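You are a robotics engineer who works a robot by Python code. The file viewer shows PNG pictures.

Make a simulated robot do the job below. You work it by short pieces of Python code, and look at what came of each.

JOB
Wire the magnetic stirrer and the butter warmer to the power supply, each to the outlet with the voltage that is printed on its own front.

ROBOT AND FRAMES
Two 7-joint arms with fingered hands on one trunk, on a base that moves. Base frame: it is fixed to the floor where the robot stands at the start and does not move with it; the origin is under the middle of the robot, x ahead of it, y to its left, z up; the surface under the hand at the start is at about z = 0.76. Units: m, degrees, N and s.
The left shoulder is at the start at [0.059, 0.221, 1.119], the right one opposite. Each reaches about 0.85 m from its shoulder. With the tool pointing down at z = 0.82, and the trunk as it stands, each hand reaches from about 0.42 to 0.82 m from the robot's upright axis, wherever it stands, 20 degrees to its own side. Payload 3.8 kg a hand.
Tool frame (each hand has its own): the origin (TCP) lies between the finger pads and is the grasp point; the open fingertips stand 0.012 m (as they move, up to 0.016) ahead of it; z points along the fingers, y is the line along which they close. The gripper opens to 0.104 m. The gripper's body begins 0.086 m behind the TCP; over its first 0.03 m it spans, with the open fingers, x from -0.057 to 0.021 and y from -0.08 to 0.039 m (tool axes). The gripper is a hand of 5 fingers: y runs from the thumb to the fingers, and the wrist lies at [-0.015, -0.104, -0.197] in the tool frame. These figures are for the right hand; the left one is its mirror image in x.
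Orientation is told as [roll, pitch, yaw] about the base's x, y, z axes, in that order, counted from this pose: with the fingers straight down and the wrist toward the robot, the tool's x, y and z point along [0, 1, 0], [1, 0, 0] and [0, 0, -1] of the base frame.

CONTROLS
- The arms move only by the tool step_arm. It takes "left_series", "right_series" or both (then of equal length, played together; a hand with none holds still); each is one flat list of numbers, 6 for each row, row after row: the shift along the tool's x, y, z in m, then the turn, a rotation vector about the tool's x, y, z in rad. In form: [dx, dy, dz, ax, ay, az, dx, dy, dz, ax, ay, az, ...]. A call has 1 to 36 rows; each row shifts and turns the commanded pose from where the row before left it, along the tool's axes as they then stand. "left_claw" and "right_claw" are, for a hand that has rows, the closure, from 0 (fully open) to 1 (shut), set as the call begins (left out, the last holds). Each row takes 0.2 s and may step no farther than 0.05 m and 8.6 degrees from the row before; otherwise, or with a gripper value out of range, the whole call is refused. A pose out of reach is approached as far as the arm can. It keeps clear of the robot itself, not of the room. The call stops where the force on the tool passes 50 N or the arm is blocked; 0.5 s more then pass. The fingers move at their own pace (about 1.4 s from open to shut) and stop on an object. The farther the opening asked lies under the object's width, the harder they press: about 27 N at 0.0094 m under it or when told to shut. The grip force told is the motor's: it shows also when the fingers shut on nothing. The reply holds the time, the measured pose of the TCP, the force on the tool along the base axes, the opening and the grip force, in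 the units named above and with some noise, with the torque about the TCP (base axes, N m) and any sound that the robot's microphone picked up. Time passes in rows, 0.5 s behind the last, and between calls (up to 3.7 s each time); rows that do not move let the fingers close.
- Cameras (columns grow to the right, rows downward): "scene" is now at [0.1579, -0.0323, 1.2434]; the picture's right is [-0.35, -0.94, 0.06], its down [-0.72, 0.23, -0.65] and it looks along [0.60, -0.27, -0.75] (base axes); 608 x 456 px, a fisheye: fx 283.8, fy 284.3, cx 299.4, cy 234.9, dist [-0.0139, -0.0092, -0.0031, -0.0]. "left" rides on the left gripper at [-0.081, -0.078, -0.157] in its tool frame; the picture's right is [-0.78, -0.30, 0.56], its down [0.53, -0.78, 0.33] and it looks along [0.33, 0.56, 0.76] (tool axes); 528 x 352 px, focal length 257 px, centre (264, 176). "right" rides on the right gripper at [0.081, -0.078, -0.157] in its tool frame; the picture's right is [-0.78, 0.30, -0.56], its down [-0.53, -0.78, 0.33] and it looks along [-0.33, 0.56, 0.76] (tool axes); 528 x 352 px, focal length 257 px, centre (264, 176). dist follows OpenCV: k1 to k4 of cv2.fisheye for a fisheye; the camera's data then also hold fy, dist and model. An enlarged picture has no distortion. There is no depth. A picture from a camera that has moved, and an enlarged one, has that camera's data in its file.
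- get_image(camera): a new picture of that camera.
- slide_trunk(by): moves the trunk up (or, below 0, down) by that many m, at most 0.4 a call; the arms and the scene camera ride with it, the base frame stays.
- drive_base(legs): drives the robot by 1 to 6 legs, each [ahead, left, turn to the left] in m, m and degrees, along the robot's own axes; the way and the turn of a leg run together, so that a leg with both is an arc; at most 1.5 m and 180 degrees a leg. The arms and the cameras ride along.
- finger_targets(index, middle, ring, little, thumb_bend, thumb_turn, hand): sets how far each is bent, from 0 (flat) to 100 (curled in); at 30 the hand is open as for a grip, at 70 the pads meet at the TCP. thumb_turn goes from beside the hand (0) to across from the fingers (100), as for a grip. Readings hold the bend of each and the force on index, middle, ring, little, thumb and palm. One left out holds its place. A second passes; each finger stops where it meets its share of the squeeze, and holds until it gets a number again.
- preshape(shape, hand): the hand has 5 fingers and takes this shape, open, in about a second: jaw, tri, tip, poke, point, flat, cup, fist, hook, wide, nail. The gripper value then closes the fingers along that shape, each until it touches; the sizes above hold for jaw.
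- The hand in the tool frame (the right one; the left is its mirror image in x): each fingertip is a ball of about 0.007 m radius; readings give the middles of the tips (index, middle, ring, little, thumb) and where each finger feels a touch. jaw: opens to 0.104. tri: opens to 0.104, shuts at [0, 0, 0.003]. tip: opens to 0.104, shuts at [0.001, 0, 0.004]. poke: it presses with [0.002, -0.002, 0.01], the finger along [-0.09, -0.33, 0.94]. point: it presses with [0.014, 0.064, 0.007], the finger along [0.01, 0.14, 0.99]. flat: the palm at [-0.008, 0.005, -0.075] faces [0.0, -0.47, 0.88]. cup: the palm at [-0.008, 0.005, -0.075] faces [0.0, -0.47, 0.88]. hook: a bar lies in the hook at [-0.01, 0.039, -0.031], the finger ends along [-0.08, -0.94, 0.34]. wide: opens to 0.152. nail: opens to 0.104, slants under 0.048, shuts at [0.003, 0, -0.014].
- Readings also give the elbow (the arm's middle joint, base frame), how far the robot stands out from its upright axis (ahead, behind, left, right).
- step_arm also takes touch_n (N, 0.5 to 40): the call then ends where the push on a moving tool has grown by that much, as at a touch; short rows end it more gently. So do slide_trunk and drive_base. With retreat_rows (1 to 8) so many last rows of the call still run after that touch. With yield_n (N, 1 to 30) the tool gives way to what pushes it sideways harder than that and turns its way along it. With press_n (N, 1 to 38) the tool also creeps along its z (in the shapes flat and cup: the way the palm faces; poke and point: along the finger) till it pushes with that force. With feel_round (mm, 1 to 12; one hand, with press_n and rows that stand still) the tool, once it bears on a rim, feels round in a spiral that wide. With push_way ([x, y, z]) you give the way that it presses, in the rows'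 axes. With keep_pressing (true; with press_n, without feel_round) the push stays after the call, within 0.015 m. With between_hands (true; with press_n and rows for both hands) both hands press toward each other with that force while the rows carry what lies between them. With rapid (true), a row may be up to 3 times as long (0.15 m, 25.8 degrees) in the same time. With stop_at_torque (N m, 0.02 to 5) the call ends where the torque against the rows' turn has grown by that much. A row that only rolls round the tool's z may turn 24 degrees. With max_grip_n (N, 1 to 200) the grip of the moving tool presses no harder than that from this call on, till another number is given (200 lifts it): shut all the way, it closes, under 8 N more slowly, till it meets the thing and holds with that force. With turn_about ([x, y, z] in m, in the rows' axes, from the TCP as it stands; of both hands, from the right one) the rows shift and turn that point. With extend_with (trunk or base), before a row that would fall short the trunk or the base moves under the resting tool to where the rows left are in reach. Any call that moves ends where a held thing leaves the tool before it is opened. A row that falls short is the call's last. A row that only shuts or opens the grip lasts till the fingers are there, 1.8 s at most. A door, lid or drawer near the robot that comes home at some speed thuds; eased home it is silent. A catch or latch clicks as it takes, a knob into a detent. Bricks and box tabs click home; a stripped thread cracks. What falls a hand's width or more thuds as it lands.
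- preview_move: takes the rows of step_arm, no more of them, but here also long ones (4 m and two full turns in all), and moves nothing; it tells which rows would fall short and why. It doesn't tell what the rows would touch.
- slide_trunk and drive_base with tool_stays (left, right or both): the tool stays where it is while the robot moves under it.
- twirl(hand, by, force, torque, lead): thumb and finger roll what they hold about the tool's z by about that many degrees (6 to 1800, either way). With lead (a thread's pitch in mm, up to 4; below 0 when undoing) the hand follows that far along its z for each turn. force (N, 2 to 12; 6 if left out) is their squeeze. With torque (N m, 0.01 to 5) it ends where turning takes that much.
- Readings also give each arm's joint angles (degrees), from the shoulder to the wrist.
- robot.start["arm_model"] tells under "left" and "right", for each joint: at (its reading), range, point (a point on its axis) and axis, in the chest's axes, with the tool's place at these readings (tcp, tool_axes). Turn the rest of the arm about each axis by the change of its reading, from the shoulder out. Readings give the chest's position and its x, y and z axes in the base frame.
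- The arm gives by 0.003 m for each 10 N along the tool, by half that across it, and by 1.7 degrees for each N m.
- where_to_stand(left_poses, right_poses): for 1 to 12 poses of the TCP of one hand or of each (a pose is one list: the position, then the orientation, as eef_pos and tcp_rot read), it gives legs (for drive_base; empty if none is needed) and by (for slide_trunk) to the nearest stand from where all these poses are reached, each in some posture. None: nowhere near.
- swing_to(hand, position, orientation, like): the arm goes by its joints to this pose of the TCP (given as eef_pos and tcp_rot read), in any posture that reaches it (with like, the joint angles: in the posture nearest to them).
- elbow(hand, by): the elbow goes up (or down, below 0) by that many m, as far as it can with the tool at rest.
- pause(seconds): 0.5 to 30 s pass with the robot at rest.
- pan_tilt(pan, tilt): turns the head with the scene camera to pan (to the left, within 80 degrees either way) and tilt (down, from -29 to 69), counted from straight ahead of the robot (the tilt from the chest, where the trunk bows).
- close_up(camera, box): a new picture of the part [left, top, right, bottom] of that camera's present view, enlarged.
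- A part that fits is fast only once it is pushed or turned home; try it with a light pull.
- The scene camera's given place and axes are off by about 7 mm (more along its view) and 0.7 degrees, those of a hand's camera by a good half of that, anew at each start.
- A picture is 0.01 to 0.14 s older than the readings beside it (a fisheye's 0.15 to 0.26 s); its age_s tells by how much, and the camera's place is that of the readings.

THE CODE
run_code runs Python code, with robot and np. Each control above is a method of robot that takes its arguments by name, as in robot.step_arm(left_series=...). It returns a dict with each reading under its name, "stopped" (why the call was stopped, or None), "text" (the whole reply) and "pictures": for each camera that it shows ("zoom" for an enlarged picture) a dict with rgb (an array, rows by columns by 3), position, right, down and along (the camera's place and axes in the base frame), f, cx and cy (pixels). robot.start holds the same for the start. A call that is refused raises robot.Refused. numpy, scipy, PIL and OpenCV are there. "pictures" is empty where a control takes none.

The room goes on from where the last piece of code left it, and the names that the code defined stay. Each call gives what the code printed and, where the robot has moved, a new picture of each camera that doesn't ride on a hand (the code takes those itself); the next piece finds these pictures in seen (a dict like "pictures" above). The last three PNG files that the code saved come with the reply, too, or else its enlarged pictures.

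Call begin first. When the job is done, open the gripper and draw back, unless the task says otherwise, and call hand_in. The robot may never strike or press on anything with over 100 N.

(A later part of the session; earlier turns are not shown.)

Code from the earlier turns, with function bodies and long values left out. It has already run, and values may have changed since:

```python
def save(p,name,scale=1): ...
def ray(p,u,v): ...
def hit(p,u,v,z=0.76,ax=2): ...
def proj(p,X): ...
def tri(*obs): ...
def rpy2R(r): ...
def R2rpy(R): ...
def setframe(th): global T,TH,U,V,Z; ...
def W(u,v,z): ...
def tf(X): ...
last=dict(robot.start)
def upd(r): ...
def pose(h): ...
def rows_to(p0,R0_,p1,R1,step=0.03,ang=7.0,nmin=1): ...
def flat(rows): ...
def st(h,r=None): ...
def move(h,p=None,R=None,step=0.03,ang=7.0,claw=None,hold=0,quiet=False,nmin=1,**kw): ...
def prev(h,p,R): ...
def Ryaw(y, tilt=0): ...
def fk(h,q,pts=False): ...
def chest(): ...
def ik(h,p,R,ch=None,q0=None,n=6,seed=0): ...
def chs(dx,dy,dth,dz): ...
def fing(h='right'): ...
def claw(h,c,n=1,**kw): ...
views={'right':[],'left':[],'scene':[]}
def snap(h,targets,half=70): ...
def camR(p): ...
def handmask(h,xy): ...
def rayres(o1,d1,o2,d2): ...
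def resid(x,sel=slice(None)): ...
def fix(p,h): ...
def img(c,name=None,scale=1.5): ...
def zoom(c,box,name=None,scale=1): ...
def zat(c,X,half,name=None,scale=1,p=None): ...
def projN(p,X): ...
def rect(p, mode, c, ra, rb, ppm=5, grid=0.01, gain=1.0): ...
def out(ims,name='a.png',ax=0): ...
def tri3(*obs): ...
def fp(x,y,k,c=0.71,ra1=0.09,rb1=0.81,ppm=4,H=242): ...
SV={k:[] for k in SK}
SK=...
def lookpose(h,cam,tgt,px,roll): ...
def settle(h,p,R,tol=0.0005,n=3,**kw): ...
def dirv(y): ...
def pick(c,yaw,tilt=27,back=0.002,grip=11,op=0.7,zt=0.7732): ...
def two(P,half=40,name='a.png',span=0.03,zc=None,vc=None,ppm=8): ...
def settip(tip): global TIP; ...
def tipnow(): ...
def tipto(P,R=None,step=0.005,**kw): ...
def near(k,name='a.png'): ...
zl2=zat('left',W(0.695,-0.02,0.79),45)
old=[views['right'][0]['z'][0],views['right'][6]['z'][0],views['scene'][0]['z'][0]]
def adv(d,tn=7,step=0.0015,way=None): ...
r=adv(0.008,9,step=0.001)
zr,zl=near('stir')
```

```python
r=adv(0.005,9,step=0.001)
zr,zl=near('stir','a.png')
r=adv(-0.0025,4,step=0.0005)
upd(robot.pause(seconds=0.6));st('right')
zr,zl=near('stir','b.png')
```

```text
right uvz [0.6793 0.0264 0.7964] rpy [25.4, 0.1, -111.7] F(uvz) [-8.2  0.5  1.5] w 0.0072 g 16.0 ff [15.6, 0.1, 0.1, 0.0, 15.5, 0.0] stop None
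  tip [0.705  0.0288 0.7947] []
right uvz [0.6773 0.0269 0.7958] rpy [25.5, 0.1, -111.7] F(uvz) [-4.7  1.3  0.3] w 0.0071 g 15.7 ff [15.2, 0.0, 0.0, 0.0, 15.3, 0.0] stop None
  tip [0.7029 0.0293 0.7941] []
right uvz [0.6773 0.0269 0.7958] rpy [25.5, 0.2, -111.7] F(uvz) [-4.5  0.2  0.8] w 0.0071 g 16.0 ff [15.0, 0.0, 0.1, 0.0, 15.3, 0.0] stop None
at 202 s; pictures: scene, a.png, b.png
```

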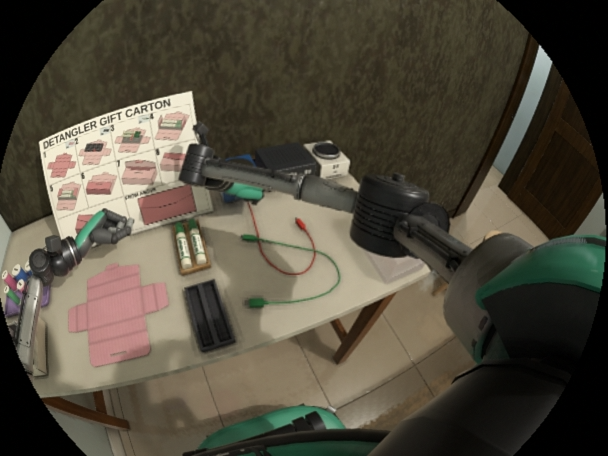

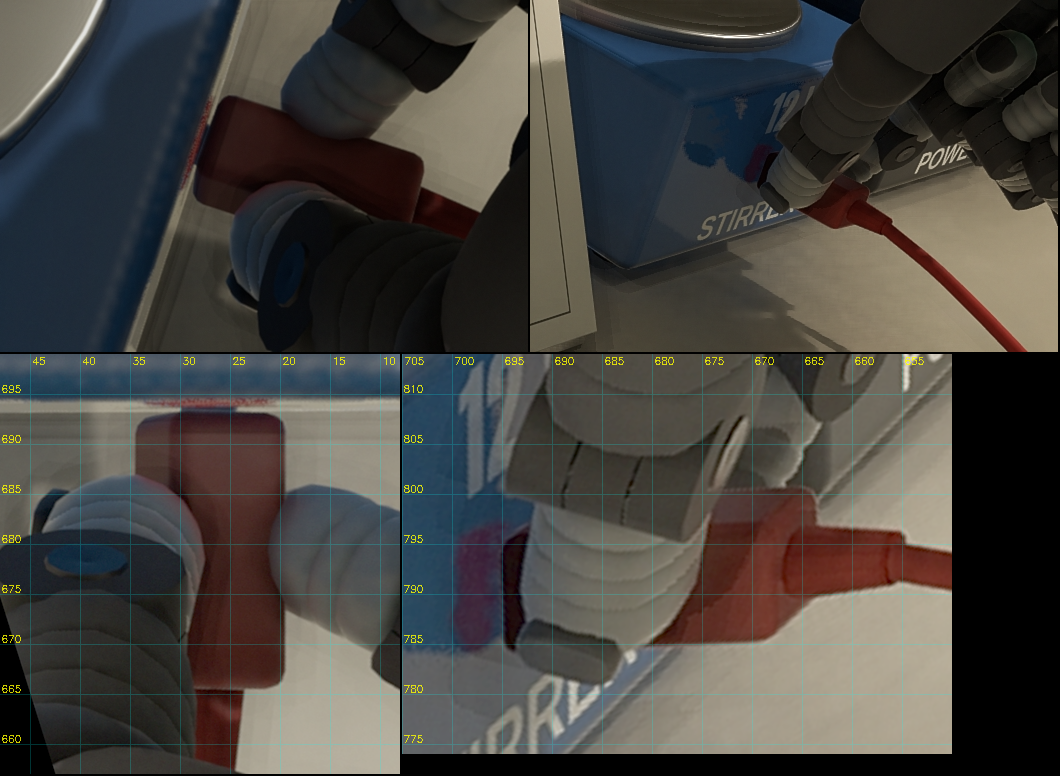

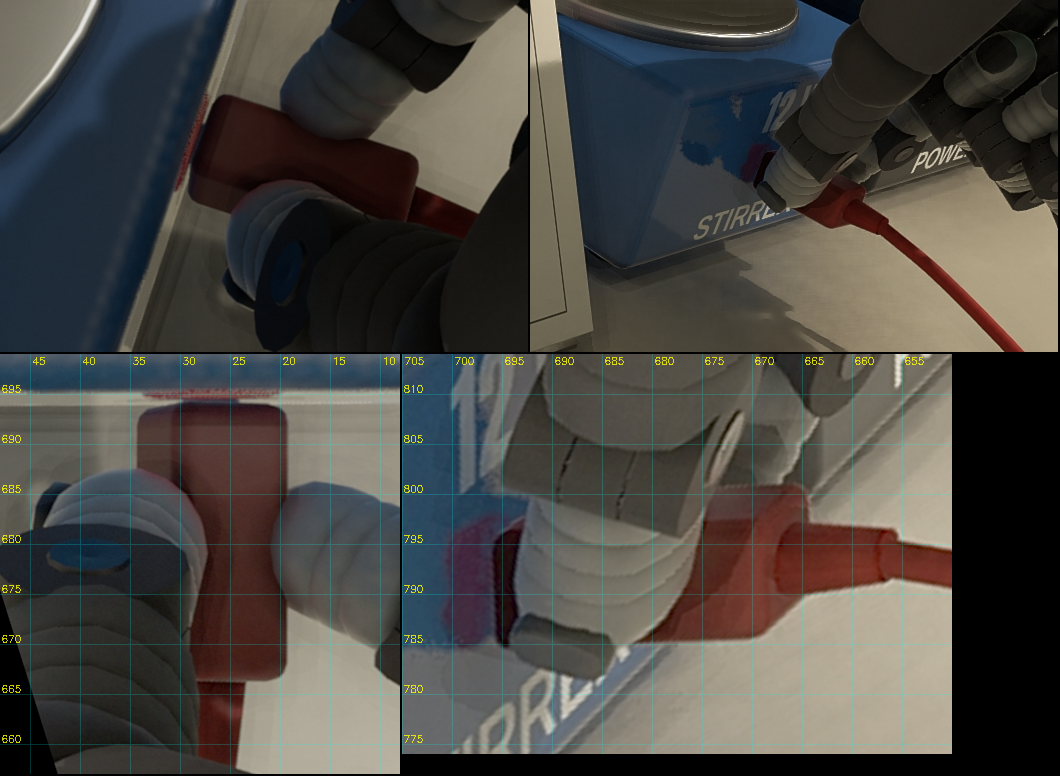

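```python
def meanF(s=0.8):
    upd(robot.pause(seconds=s));F=tf(last['right_wrist_force']);return F
for i in range(4):
    adv(-0.001,6,step=0.0005);F=meanF();print('F',F)
    if F[0]>1.3: break
zr,zl=near('stir','a.png')
```

```text
right uvz [0.6772 0.0268 0.7958] rpy [25.6, 0.2, -111.7] F(uvz) [-1.4 -0.7  0.3] w 0.0072 g 16.5 ff [14.9, 0.0, 0.0, 0.0, 14.5, 0.0] stop None
  tip [0.7029 0.0291 0.7942] []
F [-2.0867 -0.3818 -0.5   ]
right uvz [0.6769 0.026  0.7965] rpy [25.6, 0.2, -111.7] F(uvz) [ 0.  -0.9 -0.5] w 0.0072 g 15.9 ff [15.0, 0.0, 0.1, 0.1, 14.4, 0.1] stop None
  tip [0.7026 0.0284 0.7949] []
F [ 0.6332 -0.6317  0.6   ]
right uvz [0.676  0.0268 0.7934] rpy [25.6, 0.1, -111.6] F(uvz) [ 2.2  0.5 -0.5] w 0.0069 g 16.2 ff [15.2, 0.1, 0.0, 0.0, 15.0, 0.0] stop None
  tip [0.7017 0.0292 0.7918] []
F [ 2.3722 -0.4716 -2.    ]
at 207 s; pictures: scene, a.png
```

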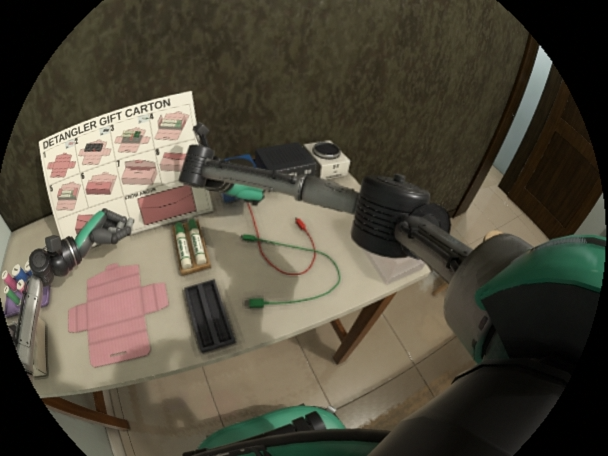

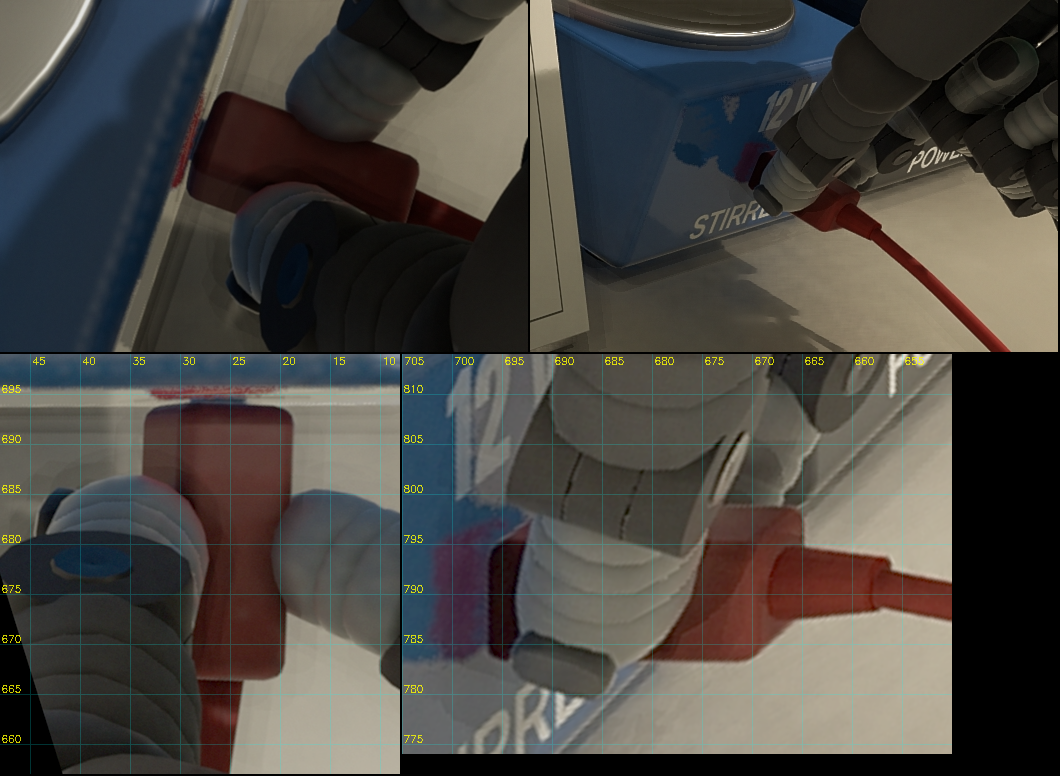

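```python
adv(0.005,8,step=0.001);print(meanF())
adv(-0.002,8,step=0.001);print(meanF())
claw('right',0.72,n=4);fing()
move('right',pose('right')[0]-0.012*U+0.03*Z,step=0.008)
zl=zat('left',W(*SK['stir'])-0.01*U,30);zr=zat('right',W(*SK['stir'])-0.01*U,40)
move('right',W(0.555,-0.07,0.82),Ryaw(-90,27),step=0.02,hold=1)
move('right',W(0.555,-0.07,0.805),Ryaw(-90,27),step=0.02,hold=1);print(last['right_joint angles'],tf(last['right_elbow']))
P=W(0.56,-0.07,0.768)
zr2=zat('right',P,40);zl2=zat('left',P,30)
a=out([zr['rgb'],zl['rgb']],None,ax=1);a2=out([zr2['rgb'],zl2['rgb']],None,ax=1)
b=out([rect(p,'top',0.7745,(-0.10,-0.045),(0.53,0.59),ppm=8,grid=0.005,gain=1.3) for p in (zr2,)],None,ax=1)
out([a,a2,b]);
```

```text
right uvz [0.6777 0.0266 0.7962] rpy [25.4, 0.1, -111.8] F(uvz) [-5.5 -2.3  0.4] w 0.0075 g 16.0 ff [16.8, 0.0, 0.0, 0.0, 14.3, 0.0] stop None
  tip [0.7033 0.0289 0.7945] []
[-6.3534 -2.4422  0.3   ]
right uvz [0.6772 0.0265 0.7961] rpy [25.5, 0.1, -111.8] F(uvz) [-3.  -2.1  0.6] w 0.0076 g 15.9 ff [16.5, 0.0, 0.0, 0.1, 14.5, 0.0] stop None
  tip [0.7028 0.0289 0.7944] []
[-2.7808 -1.774   0.3   ]
tip w 0.0294 bend [58.0, 93.0, 95.0, 96.0, 59.0, 100.0]
   [[0.001, 0.0222, 0.0036], [-0.0083, -0.0036, -0.0483], [-0.0256, -0.0069, -0.0558], [-0.0366, -0.0074, -0.0621], [-0.0004, -0.0223, 0.0031]]
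right uvz [0.6679 0.0269 0.8248] rpy [25.7, 0.1, -111.7] F(uvz) [-0.3  0.7  0.3] w 0.0293 g 0.1 ff [0.1, 0.1, 0.0, 0.1, 0.0, 0.0] stop None
right uvz [ 0.5525 -0.0711  0.8193] rpy [27.3, 0.0, -108.4] F(uvz) [ 0.4 -0.3 -0.9] w 0.0293 g 0.1 ff [0.0, 0.0, 0.1, 0.1, 0.0, 0.1] stop None
right uvz [ 0.5548 -0.0679  0.806 ] rpy [26.8, 0.4, -108.4] F(uvz) [-0.5 -0.2  0.9] w 0.0293 g 0.0 ff [0.0, 0.0, 0.1, 0.1, 0.1, 0.0] stop None
[63.2, 48.6, -72.0, 109.5, 23.7, -106.6, 151.1] [ 0.2533 -0.228   0.998 ]
at 217 s; pictures: scene, a.png
```

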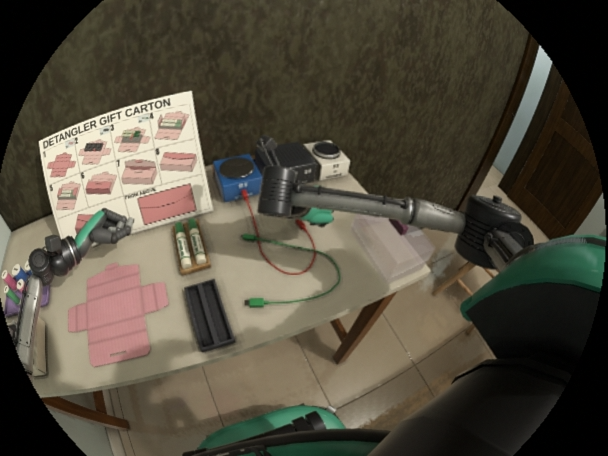

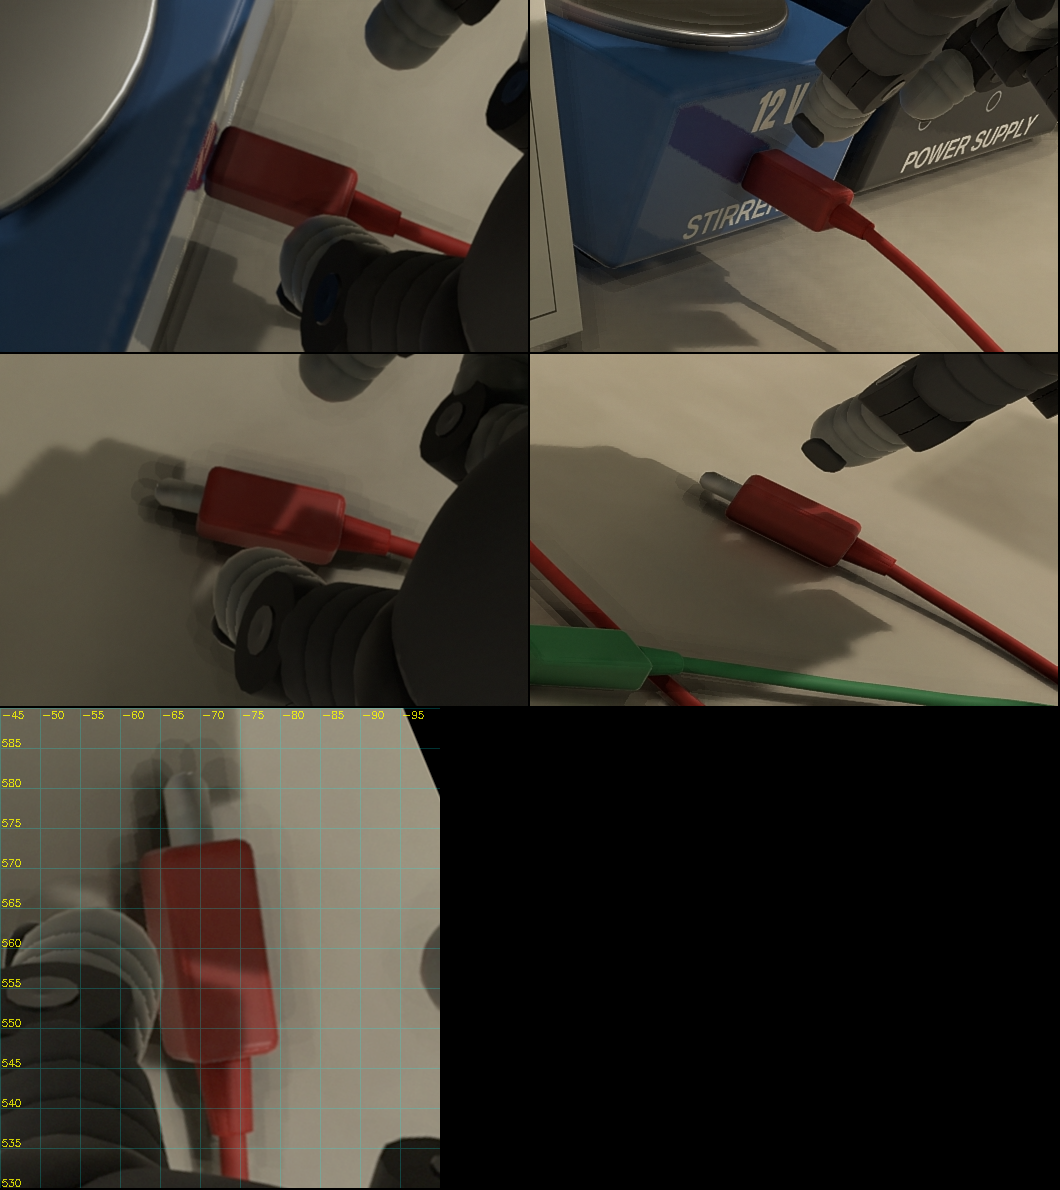

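```python
q,RG=pick((0.5598,-0.0725),6,back=0.003)
P=W(0.56,-0.0725,0.769)
i1=zat('right',P,40)['rgb']
claw('right',1.0,n=5,max_grip_n=11);st('right');fing()
i2=zat('right',P,40)['rgb'];i3=zat('left',P,30)['rgb']
out([i1,i2,i3],'b.png',ax=1)
r=move('right',pose('right')[0]+[0,0,0.017],RG,step=0.004,hold=2);fing()
if not r['stopped'] and last['right_width']>0.005:
    RG=Ryaw(-93,26)
    r=move('right',W(0.645,-0.110,0.791),RG,step=0.008,ang=4,hold=2);fing();print(last['right_joint angles'])
    LOBS=lookpose('left',(0.50,0.30,0.955),(0.675,-0.11,0.787),(390,150),-35);print(tf(LOBS[0]))
    zr,zl=two((0.655,-0.110,0.787))
```

```text
right uvz [ 0.5576 -0.072   0.7735] rpy [27.1, 0.1, -102.6] F(uvz) [-0.3  0.5 -0.7] w 0.0307 g 0.0 ff [0.0, 0.1, 0.0, 0.0, 0.0, 0.1] stop None
right uvz [ 0.5577 -0.072   0.7735] rpy [27.1, 0.1, -102.6] F(uvz) [-0.2  0.5  0.4] w 0.0059 g 11.1 ff [10.3, 0.1, 0.0, 0.0, 10.4, 0.1] stop None
tip w 0.0059 bend [67.0, 100.0, 100.0, 100.0, 66.0, 100.0]
   [[0.0016, 0.0075, 0.0039], [-0.0078, -0.0031, -0.0571], [-0.0254, -0.006, -0.0645], [-0.0364, -0.0075, -0.0706], [-0.0005, -0.013, 0.0026]]
right uvz [ 0.5558 -0.0736  0.7904] rpy [27.1, 0.1, -102.6] F(uvz) [ 0.4  0.  -0.6] w 0.0059 g 11.4 ff [10.3, 0.0, 0.1, 0.0, 10.3, 0.0] stop None
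tip w 0.0059 bend [67.0, 100.0, 100.0, 100.0, 66.0, 100.0]
   [[0.0016, 0.0075, 0.0039], [-0.0076, -0.0024, -0.0579], [-0.0257, -0.0054, -0.0664], [-0.037, -0.0056, -0.0701], [-0.0005, -0.013, 0.0026]]
right uvz [ 0.6459 -0.1086  0.7917] rpy [26.2, 0.1, -111.1] F(uvz) [ 0.1 -0.4  0. ] w 0.0059 g 11.3 ff [10.4, 0.1, 0.1, 0.0, 10.5, 0.1] stop None
tip w 0.0059 bend [67.0, 100.0, 100.0, 100.0, 66.0, 100.0]
   [[0.0016, 0.0075, 0.0039], [-0.0076, -0.0024, -0.0579], [-0.0257, -0.0054, -0.0664], [-0.037, -0.0056, -0.0701], [-0.0005, -0.013, 0.0026]]
[68.1, 40.2, -71.5, 84.3, 23.9, -95.5, 142.5]
[0.5861 0.1995 0.8088]
at 228 s; pictures: scene, b.png, a.png
```

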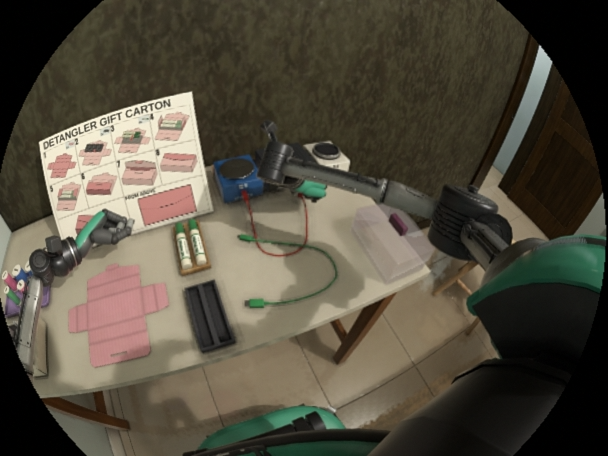

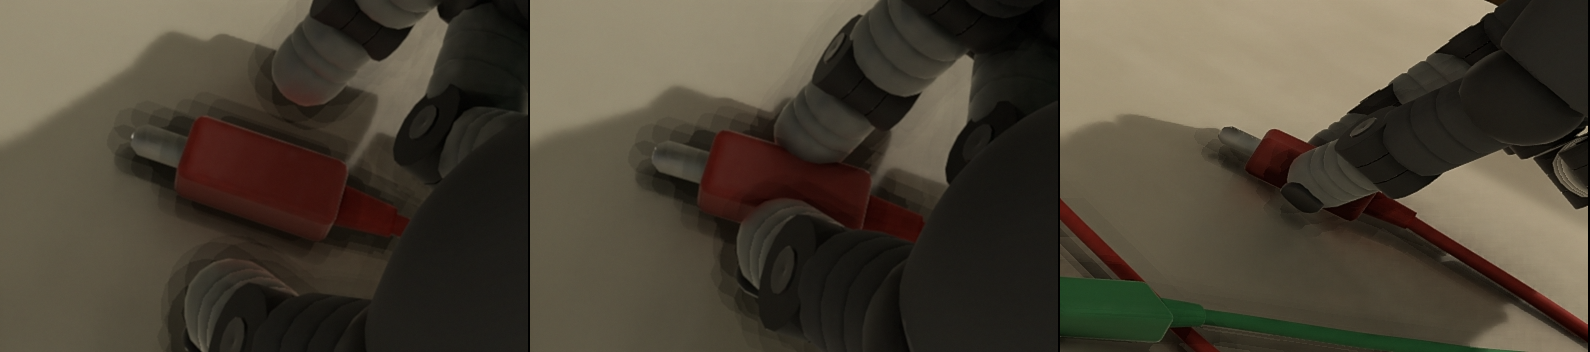

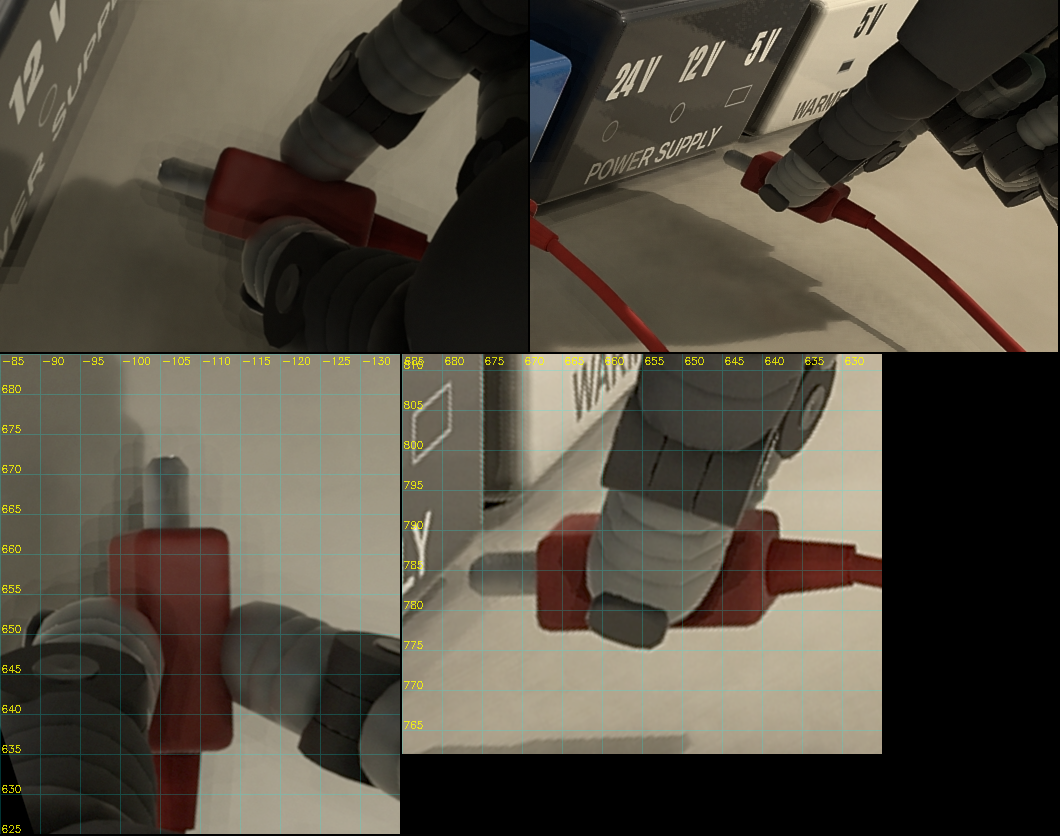

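```python
t_,e=tri3((zr,(0.6722,-0.1057,0.787)),(zl,(0.6763,-0.110,0.7845)));print(t_,e);settip(t_)
RG=Ryaw(-93.8,27.3)
SK['p12']=np.array([0.6945,-0.1095,0.790])
tipto(SK['p12']-[0.006,0,0],RG,touch_n=3)
zr,zl=near('p12')
```

```text
[ 0.6734 -0.1055  0.7863] [1.2, 1.2]
TIP [ 0.0221 -0.0043  0.0169]
right uvz [ 0.6603 -0.111   0.794 ] rpy [27.0, -0.4, -112.6] F(uvz) [-0.  -0.5 -1.6] w 0.0059 g 11.1 ff [10.4, 0.0, 0.0, 0.0, 10.4, 0.0] stop None
  tip [ 0.6879 -0.1088  0.7889]
at 229 s; pictures: scene, a.png
```

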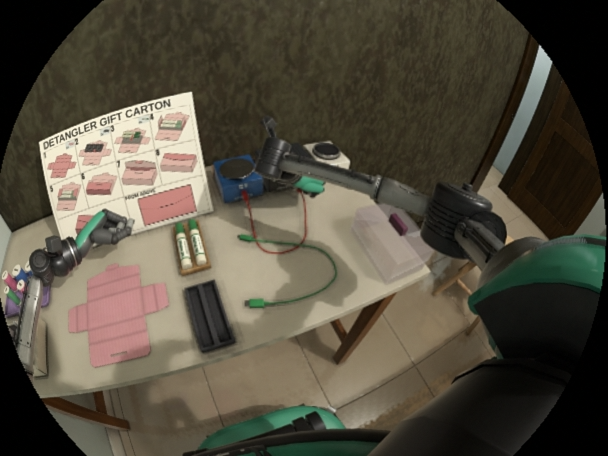

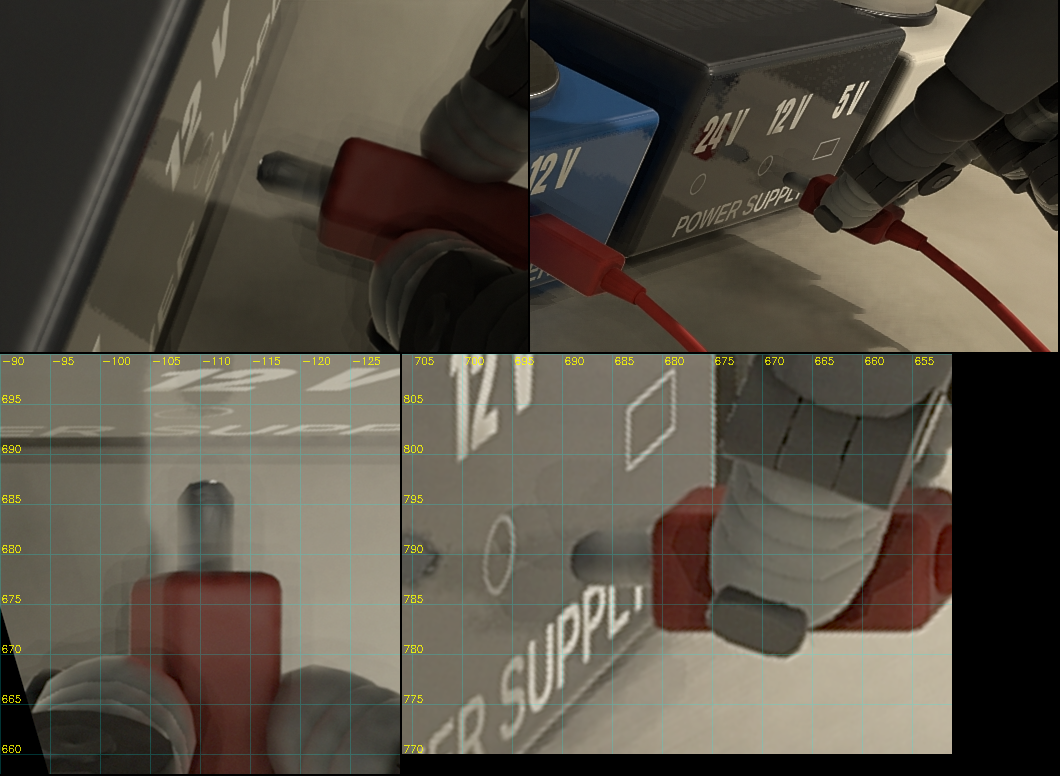

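```python
def rel(d,tn=None,step=0.003,rot=None):
    p,R=pose('right');d=T@np.array(d,float);n=max(1,int(np.ceil(np.linalg.norm(d)/step)))
    row=list(R.T@d/n)+[0,0,0];kw={'touch_n':tn} if tn else {}
    r=upd(robot.step_arm(right_series=flat([row]*n+[[0]*6]*2),**kw));st('right');print([l for l in r['text'].split('\n') if 'heard' in l]);return r
s_,e1=tri3((zr,(0.6942,-0.1093,0.790)),(zl,(0.6963,-0.1095,0.7899)));t_,e2=tri3((zr,(0.6872,-0.1105,0.790)),(zl,(0.6887,-0.1095,0.7896)))
print(s_,e1,t_,e2,s_-t_);settip(t_);SK['p12']=s_
rel(s_-t_-[0.0025,0,0],3)
zr,zl=near('p12')
```

```text
[ 0.695  -0.1089  0.7902] [0.9, 0.9] [ 0.6881 -0.1104  0.7895] [0.9, 0.9] [0.007  0.0015 0.0008]
TIP [ 0.0226 -0.0027  0.0166]
right uvz [ 0.6644 -0.1117  0.7951] rpy [27.0, -0.3, -112.5] F(uvz) [ 0.3  0.3 -0.5] w 0.0059 g 11.3 ff [10.4, 0.0, 0.0, 0.1, 10.5, 0.0] stop None
[]
at 230 s; pictures: scene, a.png
```

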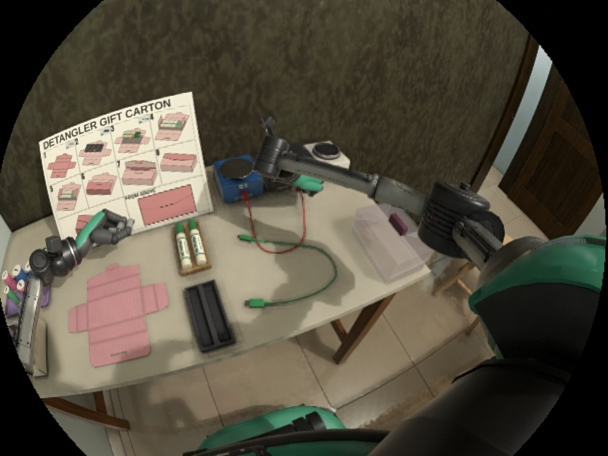

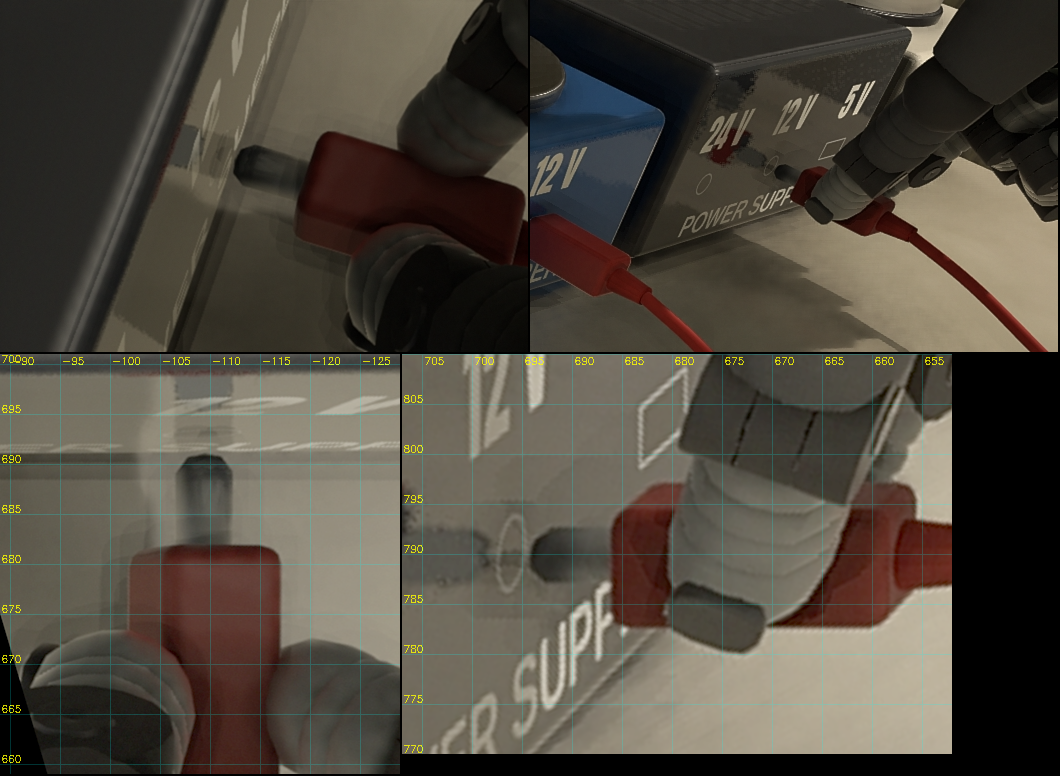

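```python
r=adv(0.0075,6,step=0.0012)
zr,zl=near('p12','b.png')
if tf(last['right_wrist_force'])[0]>-6:
    claw('right',1.0,n=3,max_grip_n=16);fing()
    r=adv(0.010,11,step=0.001);print(meanF())
    zr,zl=near('p12')
```

```text
right uvz [ 0.6718 -0.1116  0.796 ] rpy [26.9, -0.2, -112.7] F(uvz) [-4.5 -0.1  0.6] w 0.0057 g 11.3 ff [11.3, 0.0, 0.0, 0.1, 11.2, 0.0] stop None
  tip [ 0.6996 -0.111   0.7914] []
tip w 0.0046 bend [67.0, 100.0, 100.0, 100.0, 66.0, 100.0]
   [[0.002, 0.007, 0.0045], [-0.0076, -0.0024, -0.0579], [-0.0257, -0.0054, -0.0664], [-0.037, -0.0056, -0.0701], [-0.0013, -0.0121, 0.0026]]
right uvz [ 0.6781 -0.1118  0.7958] rpy [26.8, -0.3, -112.6] F(uvz) [-10.5  -0.5  -0.2] w 0.0047 g 16.2 ff [15.5, 0.0, 0.0, 0.1, 16.1, 0.1] stop None
  tip [ 0.7059 -0.1111  0.7912] ['heard: snap']
[-12.4609   1.314    0.    ]
at 236 s; pictures: scene, b.png, a.png
```

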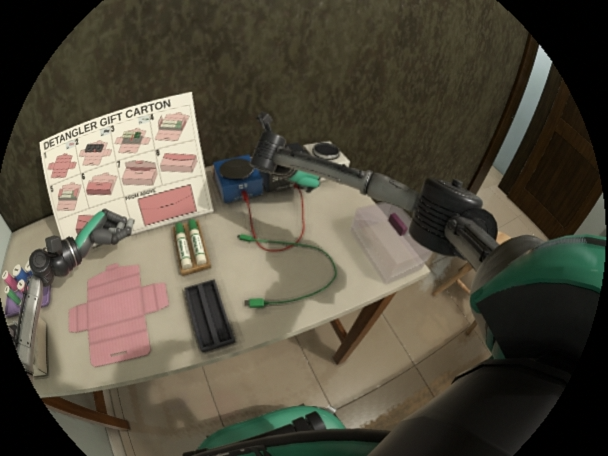

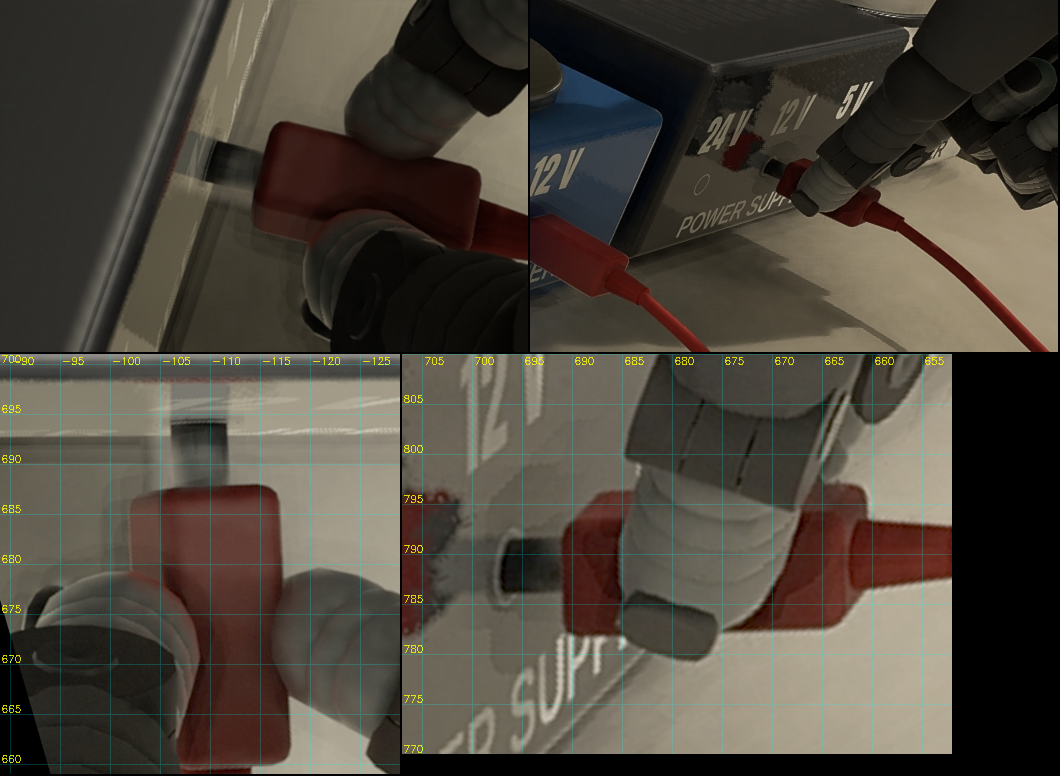

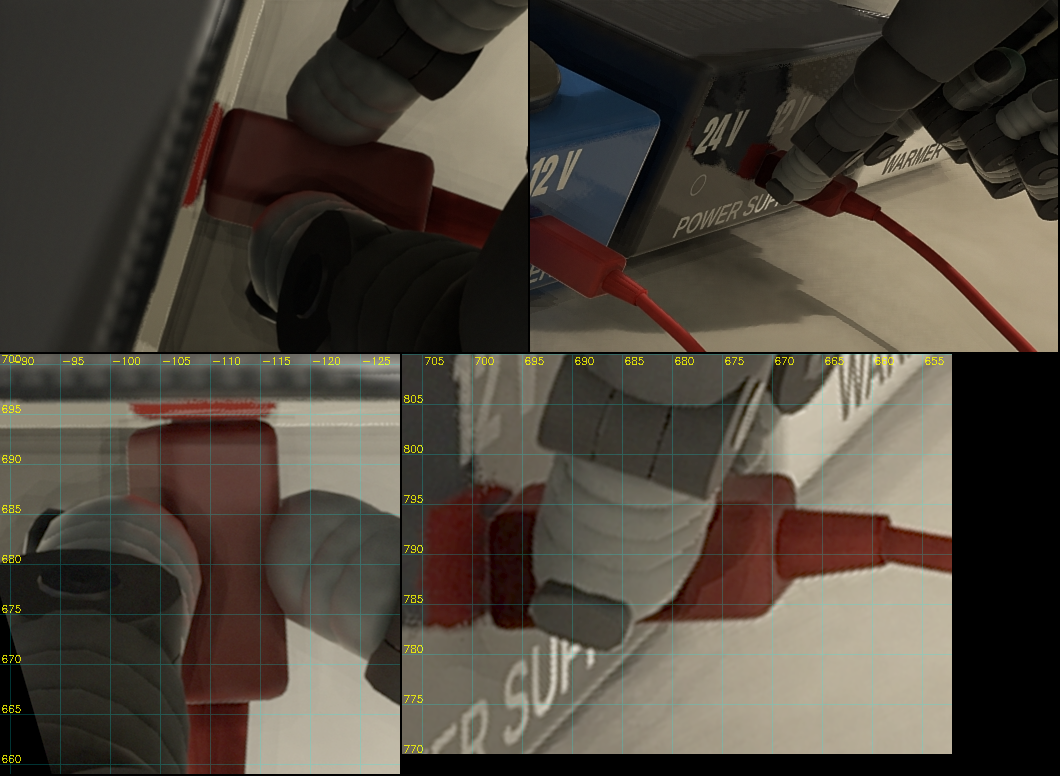

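```python
def tug():
    F=meanF()
    for i in range(9):
        adv(-0.002 if F[0]<-4 else -0.001,14,step=0.0005);F=meanF();print('F',F)
        if F[0]>1.2: break
    return F
tug();zr,zl=near('p12','b.png')
adv(0.005,8,step=0.001);print(meanF())
adv(-0.003,8,step=0.001);print(meanF())
claw('right',0.72,n=4);fing()
move('right',pose('right')[0]-0.012*U+0.03*Z,step=0.008)
move('right',W(0.60,-0.18,0.90),Ryaw(-50,27),step=0.03)
sp=img('scene');zs=zat('scene',W(0.54,-0.02,0.765),68,p=sp)
out([zs['rgb'],rect(zs,'top',0.768,(-0.18,0.15),(0.34,0.71),ppm=1.7,gain=1.2,grid=0.02)],ax=1);
```

```text
right uvz [ 0.6772 -0.111   0.7952] rpy [26.9, -0.2, -112.5] F(uvz) [-8.3  0.4  1. ] w 0.0056 g 16.3 ff [16.6, 0.0, 0.0, 0.0, 17.0, 0.0] stop None
  tip [ 0.705  -0.1102  0.7906] []
F [-8.3802  0.1486  1.    ]
right uvz [ 0.6772 -0.111   0.7953] rpy [26.9, -0.2, -112.5] F(uvz) [-7.6 -0.4  0.5] w 0.0049 g 16.1 ff [16.1, 0.0, 0.0, 0.1, 15.9, 0.1] stop None
  tip [ 0.705  -0.1102  0.7907] []
F [-7.2732 -0.0083  0.3   ]
right uvz [ 0.6768 -0.1107  0.7952] rpy [27.0, -0.3, -112.4] F(uvz) [-3.3  0.4 -0.1] w 0.0054 g 16.3 ff [16.6, 0.0, 0.0, 0.0, 16.2, 0.0] stop None
  tip [ 0.7046 -0.1099  0.7907] []
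F [-3.5102  0.0909 -0.7   ]
right uvz [ 0.6767 -0.1083  0.7952] rpy [27.0, -0.3, -112.4] F(uvz) [ 0.5 -0.3  0.5] w 0.005 g 15.6 ff [16.2, 0.0, 0.0, 0.0, 15.6, 0.0] stop None
  tip [ 0.7046 -0.1075  0.7907] []
F [-0.1262 -0.2531  0.6   ]
right uvz [ 0.6763 -0.1084  0.7953] rpy [27.0, -0.2, -112.4] F(uvz) [ 2.   0.4 -0.5] w 0.005 g 16.0 ff [15.3, 0.0, 0.1, 0.1, 16.0, 0.1] stop None
  tip [ 0.7042 -0.1076  0.7908] []
F [ 3.3202  0.1619 -0.7   ]
right uvz [ 0.6791 -0.1101  0.7956] rpy [27.0, -0.3, -112.6] F(uvz) [-7.4  0.1  1.2] w 0.005 g 15.6 ff [16.1, 0.0, 0.0, 0.0, 16.2, 0.1] stop None
  tip [ 0.707  -0.1094  0.7911] []
[-7.5584  0.529   0.8   ]
right uvz [ 0.6785 -0.1098  0.7958] rpy [27.0, -0.3, -112.6] F(uvz) [-1.8 -0.9 -1.2] w 0.005 g 16.1 ff [16.4, 0.0, 0.0, 0.1, 15.3, 0.0] stop None
  tip [ 0.7063 -0.1091  0.7913] []
[-1.8011 -1.2353 -0.6   ]
tip w 0.0307 bend [58.0, 93.0, 95.0, 96.0, 58.0, 100.0]
   [[0.0002, 0.022, 0.0047], [-0.0088, -0.0041, -0.0468], [-0.0253, -0.0068, -0.0548], [-0.037, -0.0078, -0.0624], [-0.0002, -0.0231, 0.003]]
right uvz [ 0.6663 -0.1093  0.8266] rpy [27.0, -0.3, -112.5] F(uvz) [-1.4  1.3 -0.3] w 0.0307 g 0.1 ff [0.0, 0.0, 0.0, 0.0, 0.0, 0.0] stop None
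right uvz [ 0.5981 -0.1803  0.8998] rpy [27.1, -0.1, -68.3] F(uvz) [ 0.8  0.1 -1. ] w 0.0307 g 0.1 ff [0.1, 0.0, 0.1, 0.0, 0.0, 0.0] stop None
at 257 s; pictures: scene, b.png, a.png
```

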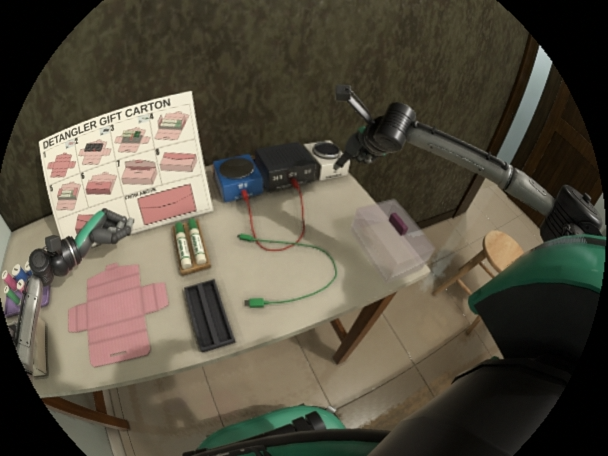

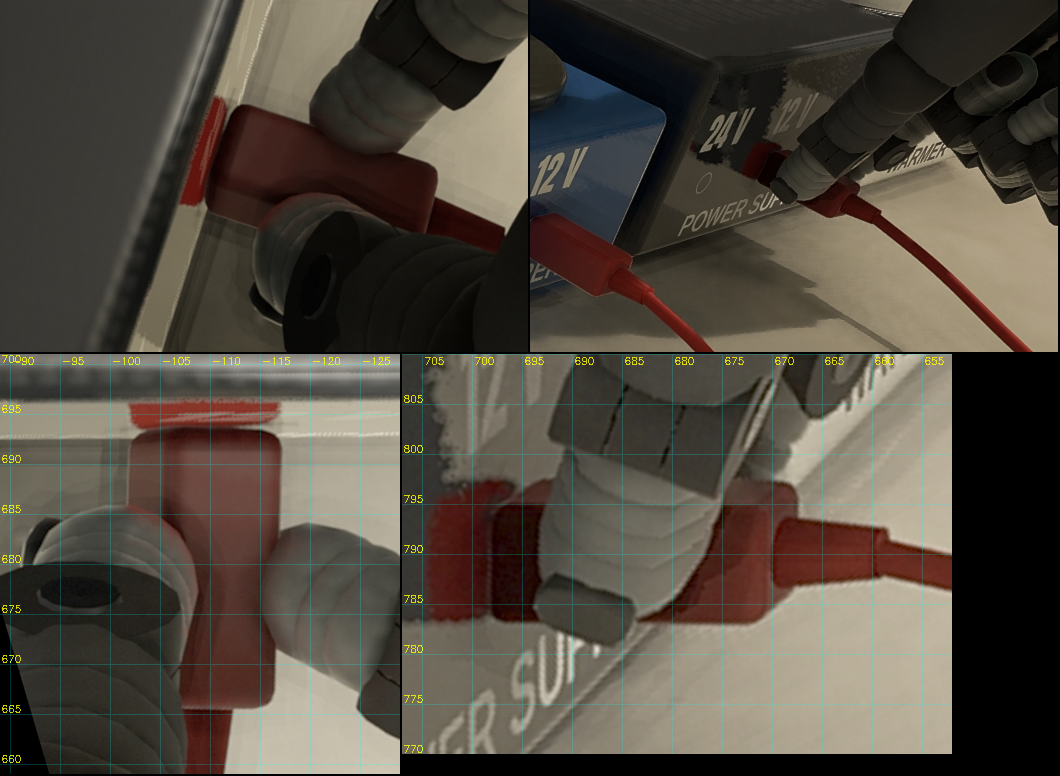

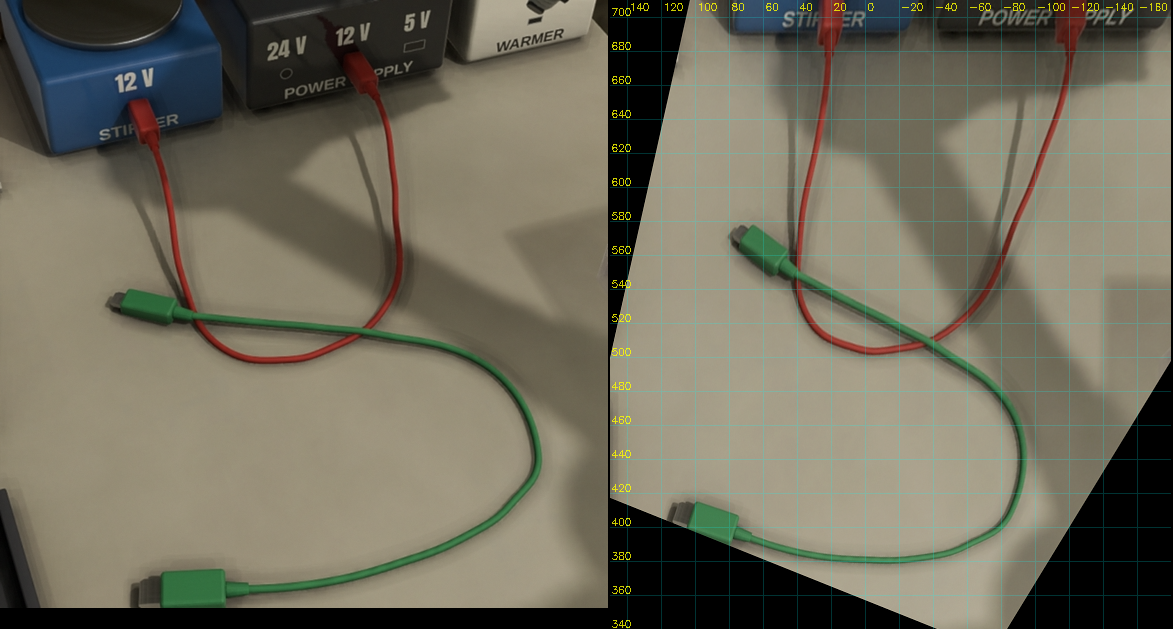

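```python
R=Ryaw(-90+54,27)
print(prev('right',W(0.557,0.055,0.81),R)[:200])
move('right',W(0.557,0.055,0.85),R,step=0.03,claw=0.7)
move('right',W(0.557,0.055,0.81),R,step=0.015,hold=1);print(last['right_joint angles'],tf(last['right_elbow']))
P=W(0.563,0.063,0.768)
zr=zat('right',P,40);zl=zat('left',P,30)
a=out([zr['rgb'],zl['rgb']],None,ax=1)
b=out([rect(p,'top',0.773,(0.03,0.095),(0.535,0.595),ppm=8,grid=0.005,gain=1.3) for p in (zr,zl)],None,ax=1)
out([a,b]);
```

```text
every row is in reach
right fingertips at the last pose, as now bent (base frame): [[0.562, -0.142, 0.805], [0.521, -0.139, 0.846], [0.505, -0.147, 0.846], [0.493, -0.154, 0.847], [0.535, -0.106, 0.80
right uvz [0.5603 0.0556 0.8503] rpy [26.9, -0.1, -54.9] F(uvz) [-0.4  0.2  0.4] w 0.0312 g 0.2 ff [0.0, 0.0, 0.0, 0.1, 0.0, 0.0] stop None
right uvz [0.5568 0.0549 0.8106] rpy [27.1, 0.0, -54.3] F(uvz) [ 0.4  0.7 -1.2] w 0.0312 g 0.1 ff [0.0, 0.1, 0.0, 0.0, 0.0, 0.1] stop None
[63.2, 54.1, -75.1, 118.7, 21.4, -71.6, 116.0] [ 0.2399 -0.2468  1.0133]
at 260 s; pictures: scene, a.png
```

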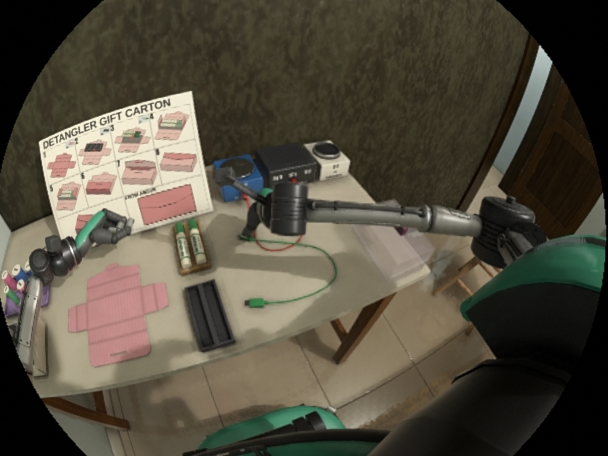

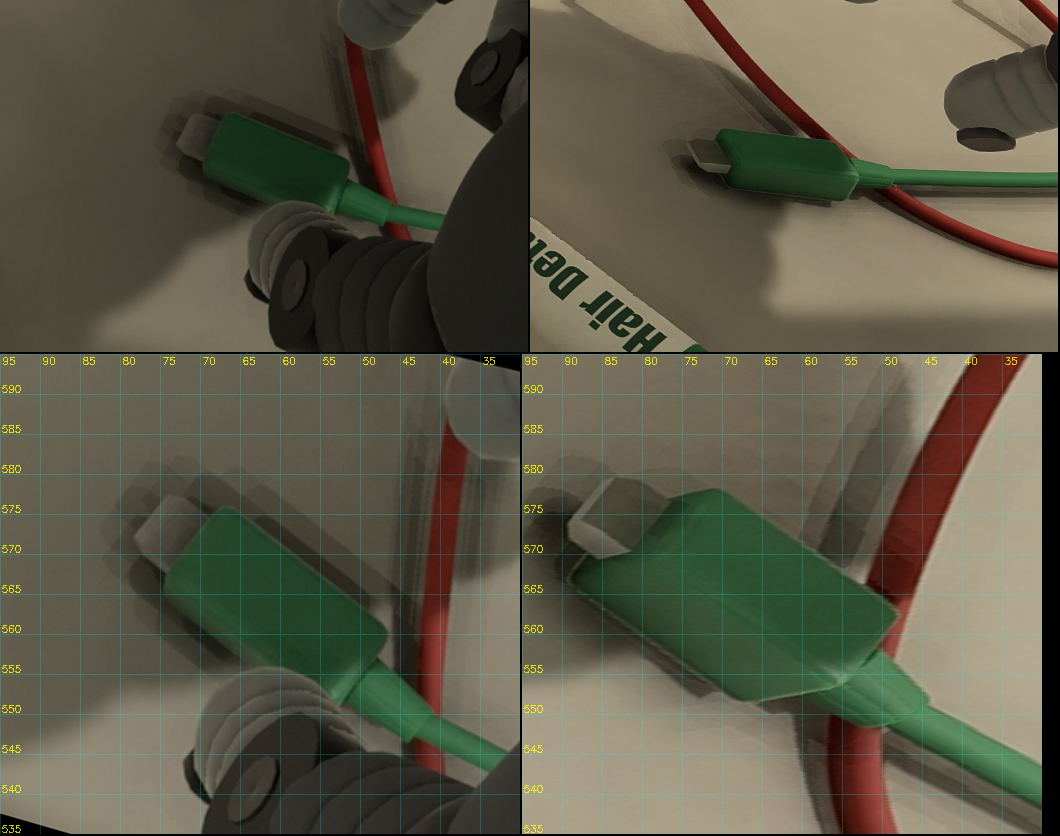

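```python
def pick2(c,yaw,tilt=27,back=0.003,op=0.74):
    R=Ryaw(-90+yaw,tilt);p=W(c[0],c[1],0.788)-back*dirv(yaw)
    move('right',p,R,step=0.01,hold=1,claw=op,quiet=True)
    q=p.copy();q[2]=0.778
    move('right',q,R,step=0.003,hold=1,quiet=True,touch_n=4)
    rel([0,0,-0.009],2.5,step=0.001)
    return R
RG=pick2((0.5638,0.0599),49);print(meanF());fing()
P=W(0.5638,0.0599,0.768)
out([zat('right',P,40)['rgb'],zat('left',P,30)['rgb']],ax=1);
```

```text
right uvz [0.5623 0.0577 0.7727] rpy [27.0, 0.1, -59.5] F(uvz) [-0.5  0.3  1.2] w 0.0269 g 0.1 ff [0.8, 0.1, 0.0, 0.1, 0.5, 0.0] stop stopped in row 8 (right hand): the force on the tool changed by as much as was asked; the commanded pose now lies on the row's line, as far along as the tool got
[]
[-0.3483  0.4107  2.8   ]
tip w 0.0264 bend [59.0, 93.0, 95.0, 96.0, 60.0, 100.0]
   [[0.0003, 0.0193, 0.0042], [-0.0088, -0.0041, -0.0468], [-0.0253, -0.0068, -0.0548], [-0.0359, -0.0087, -0.0627], [0.0001, -0.021, 0.0029]]
at 265 s; pictures: scene, a.png
```

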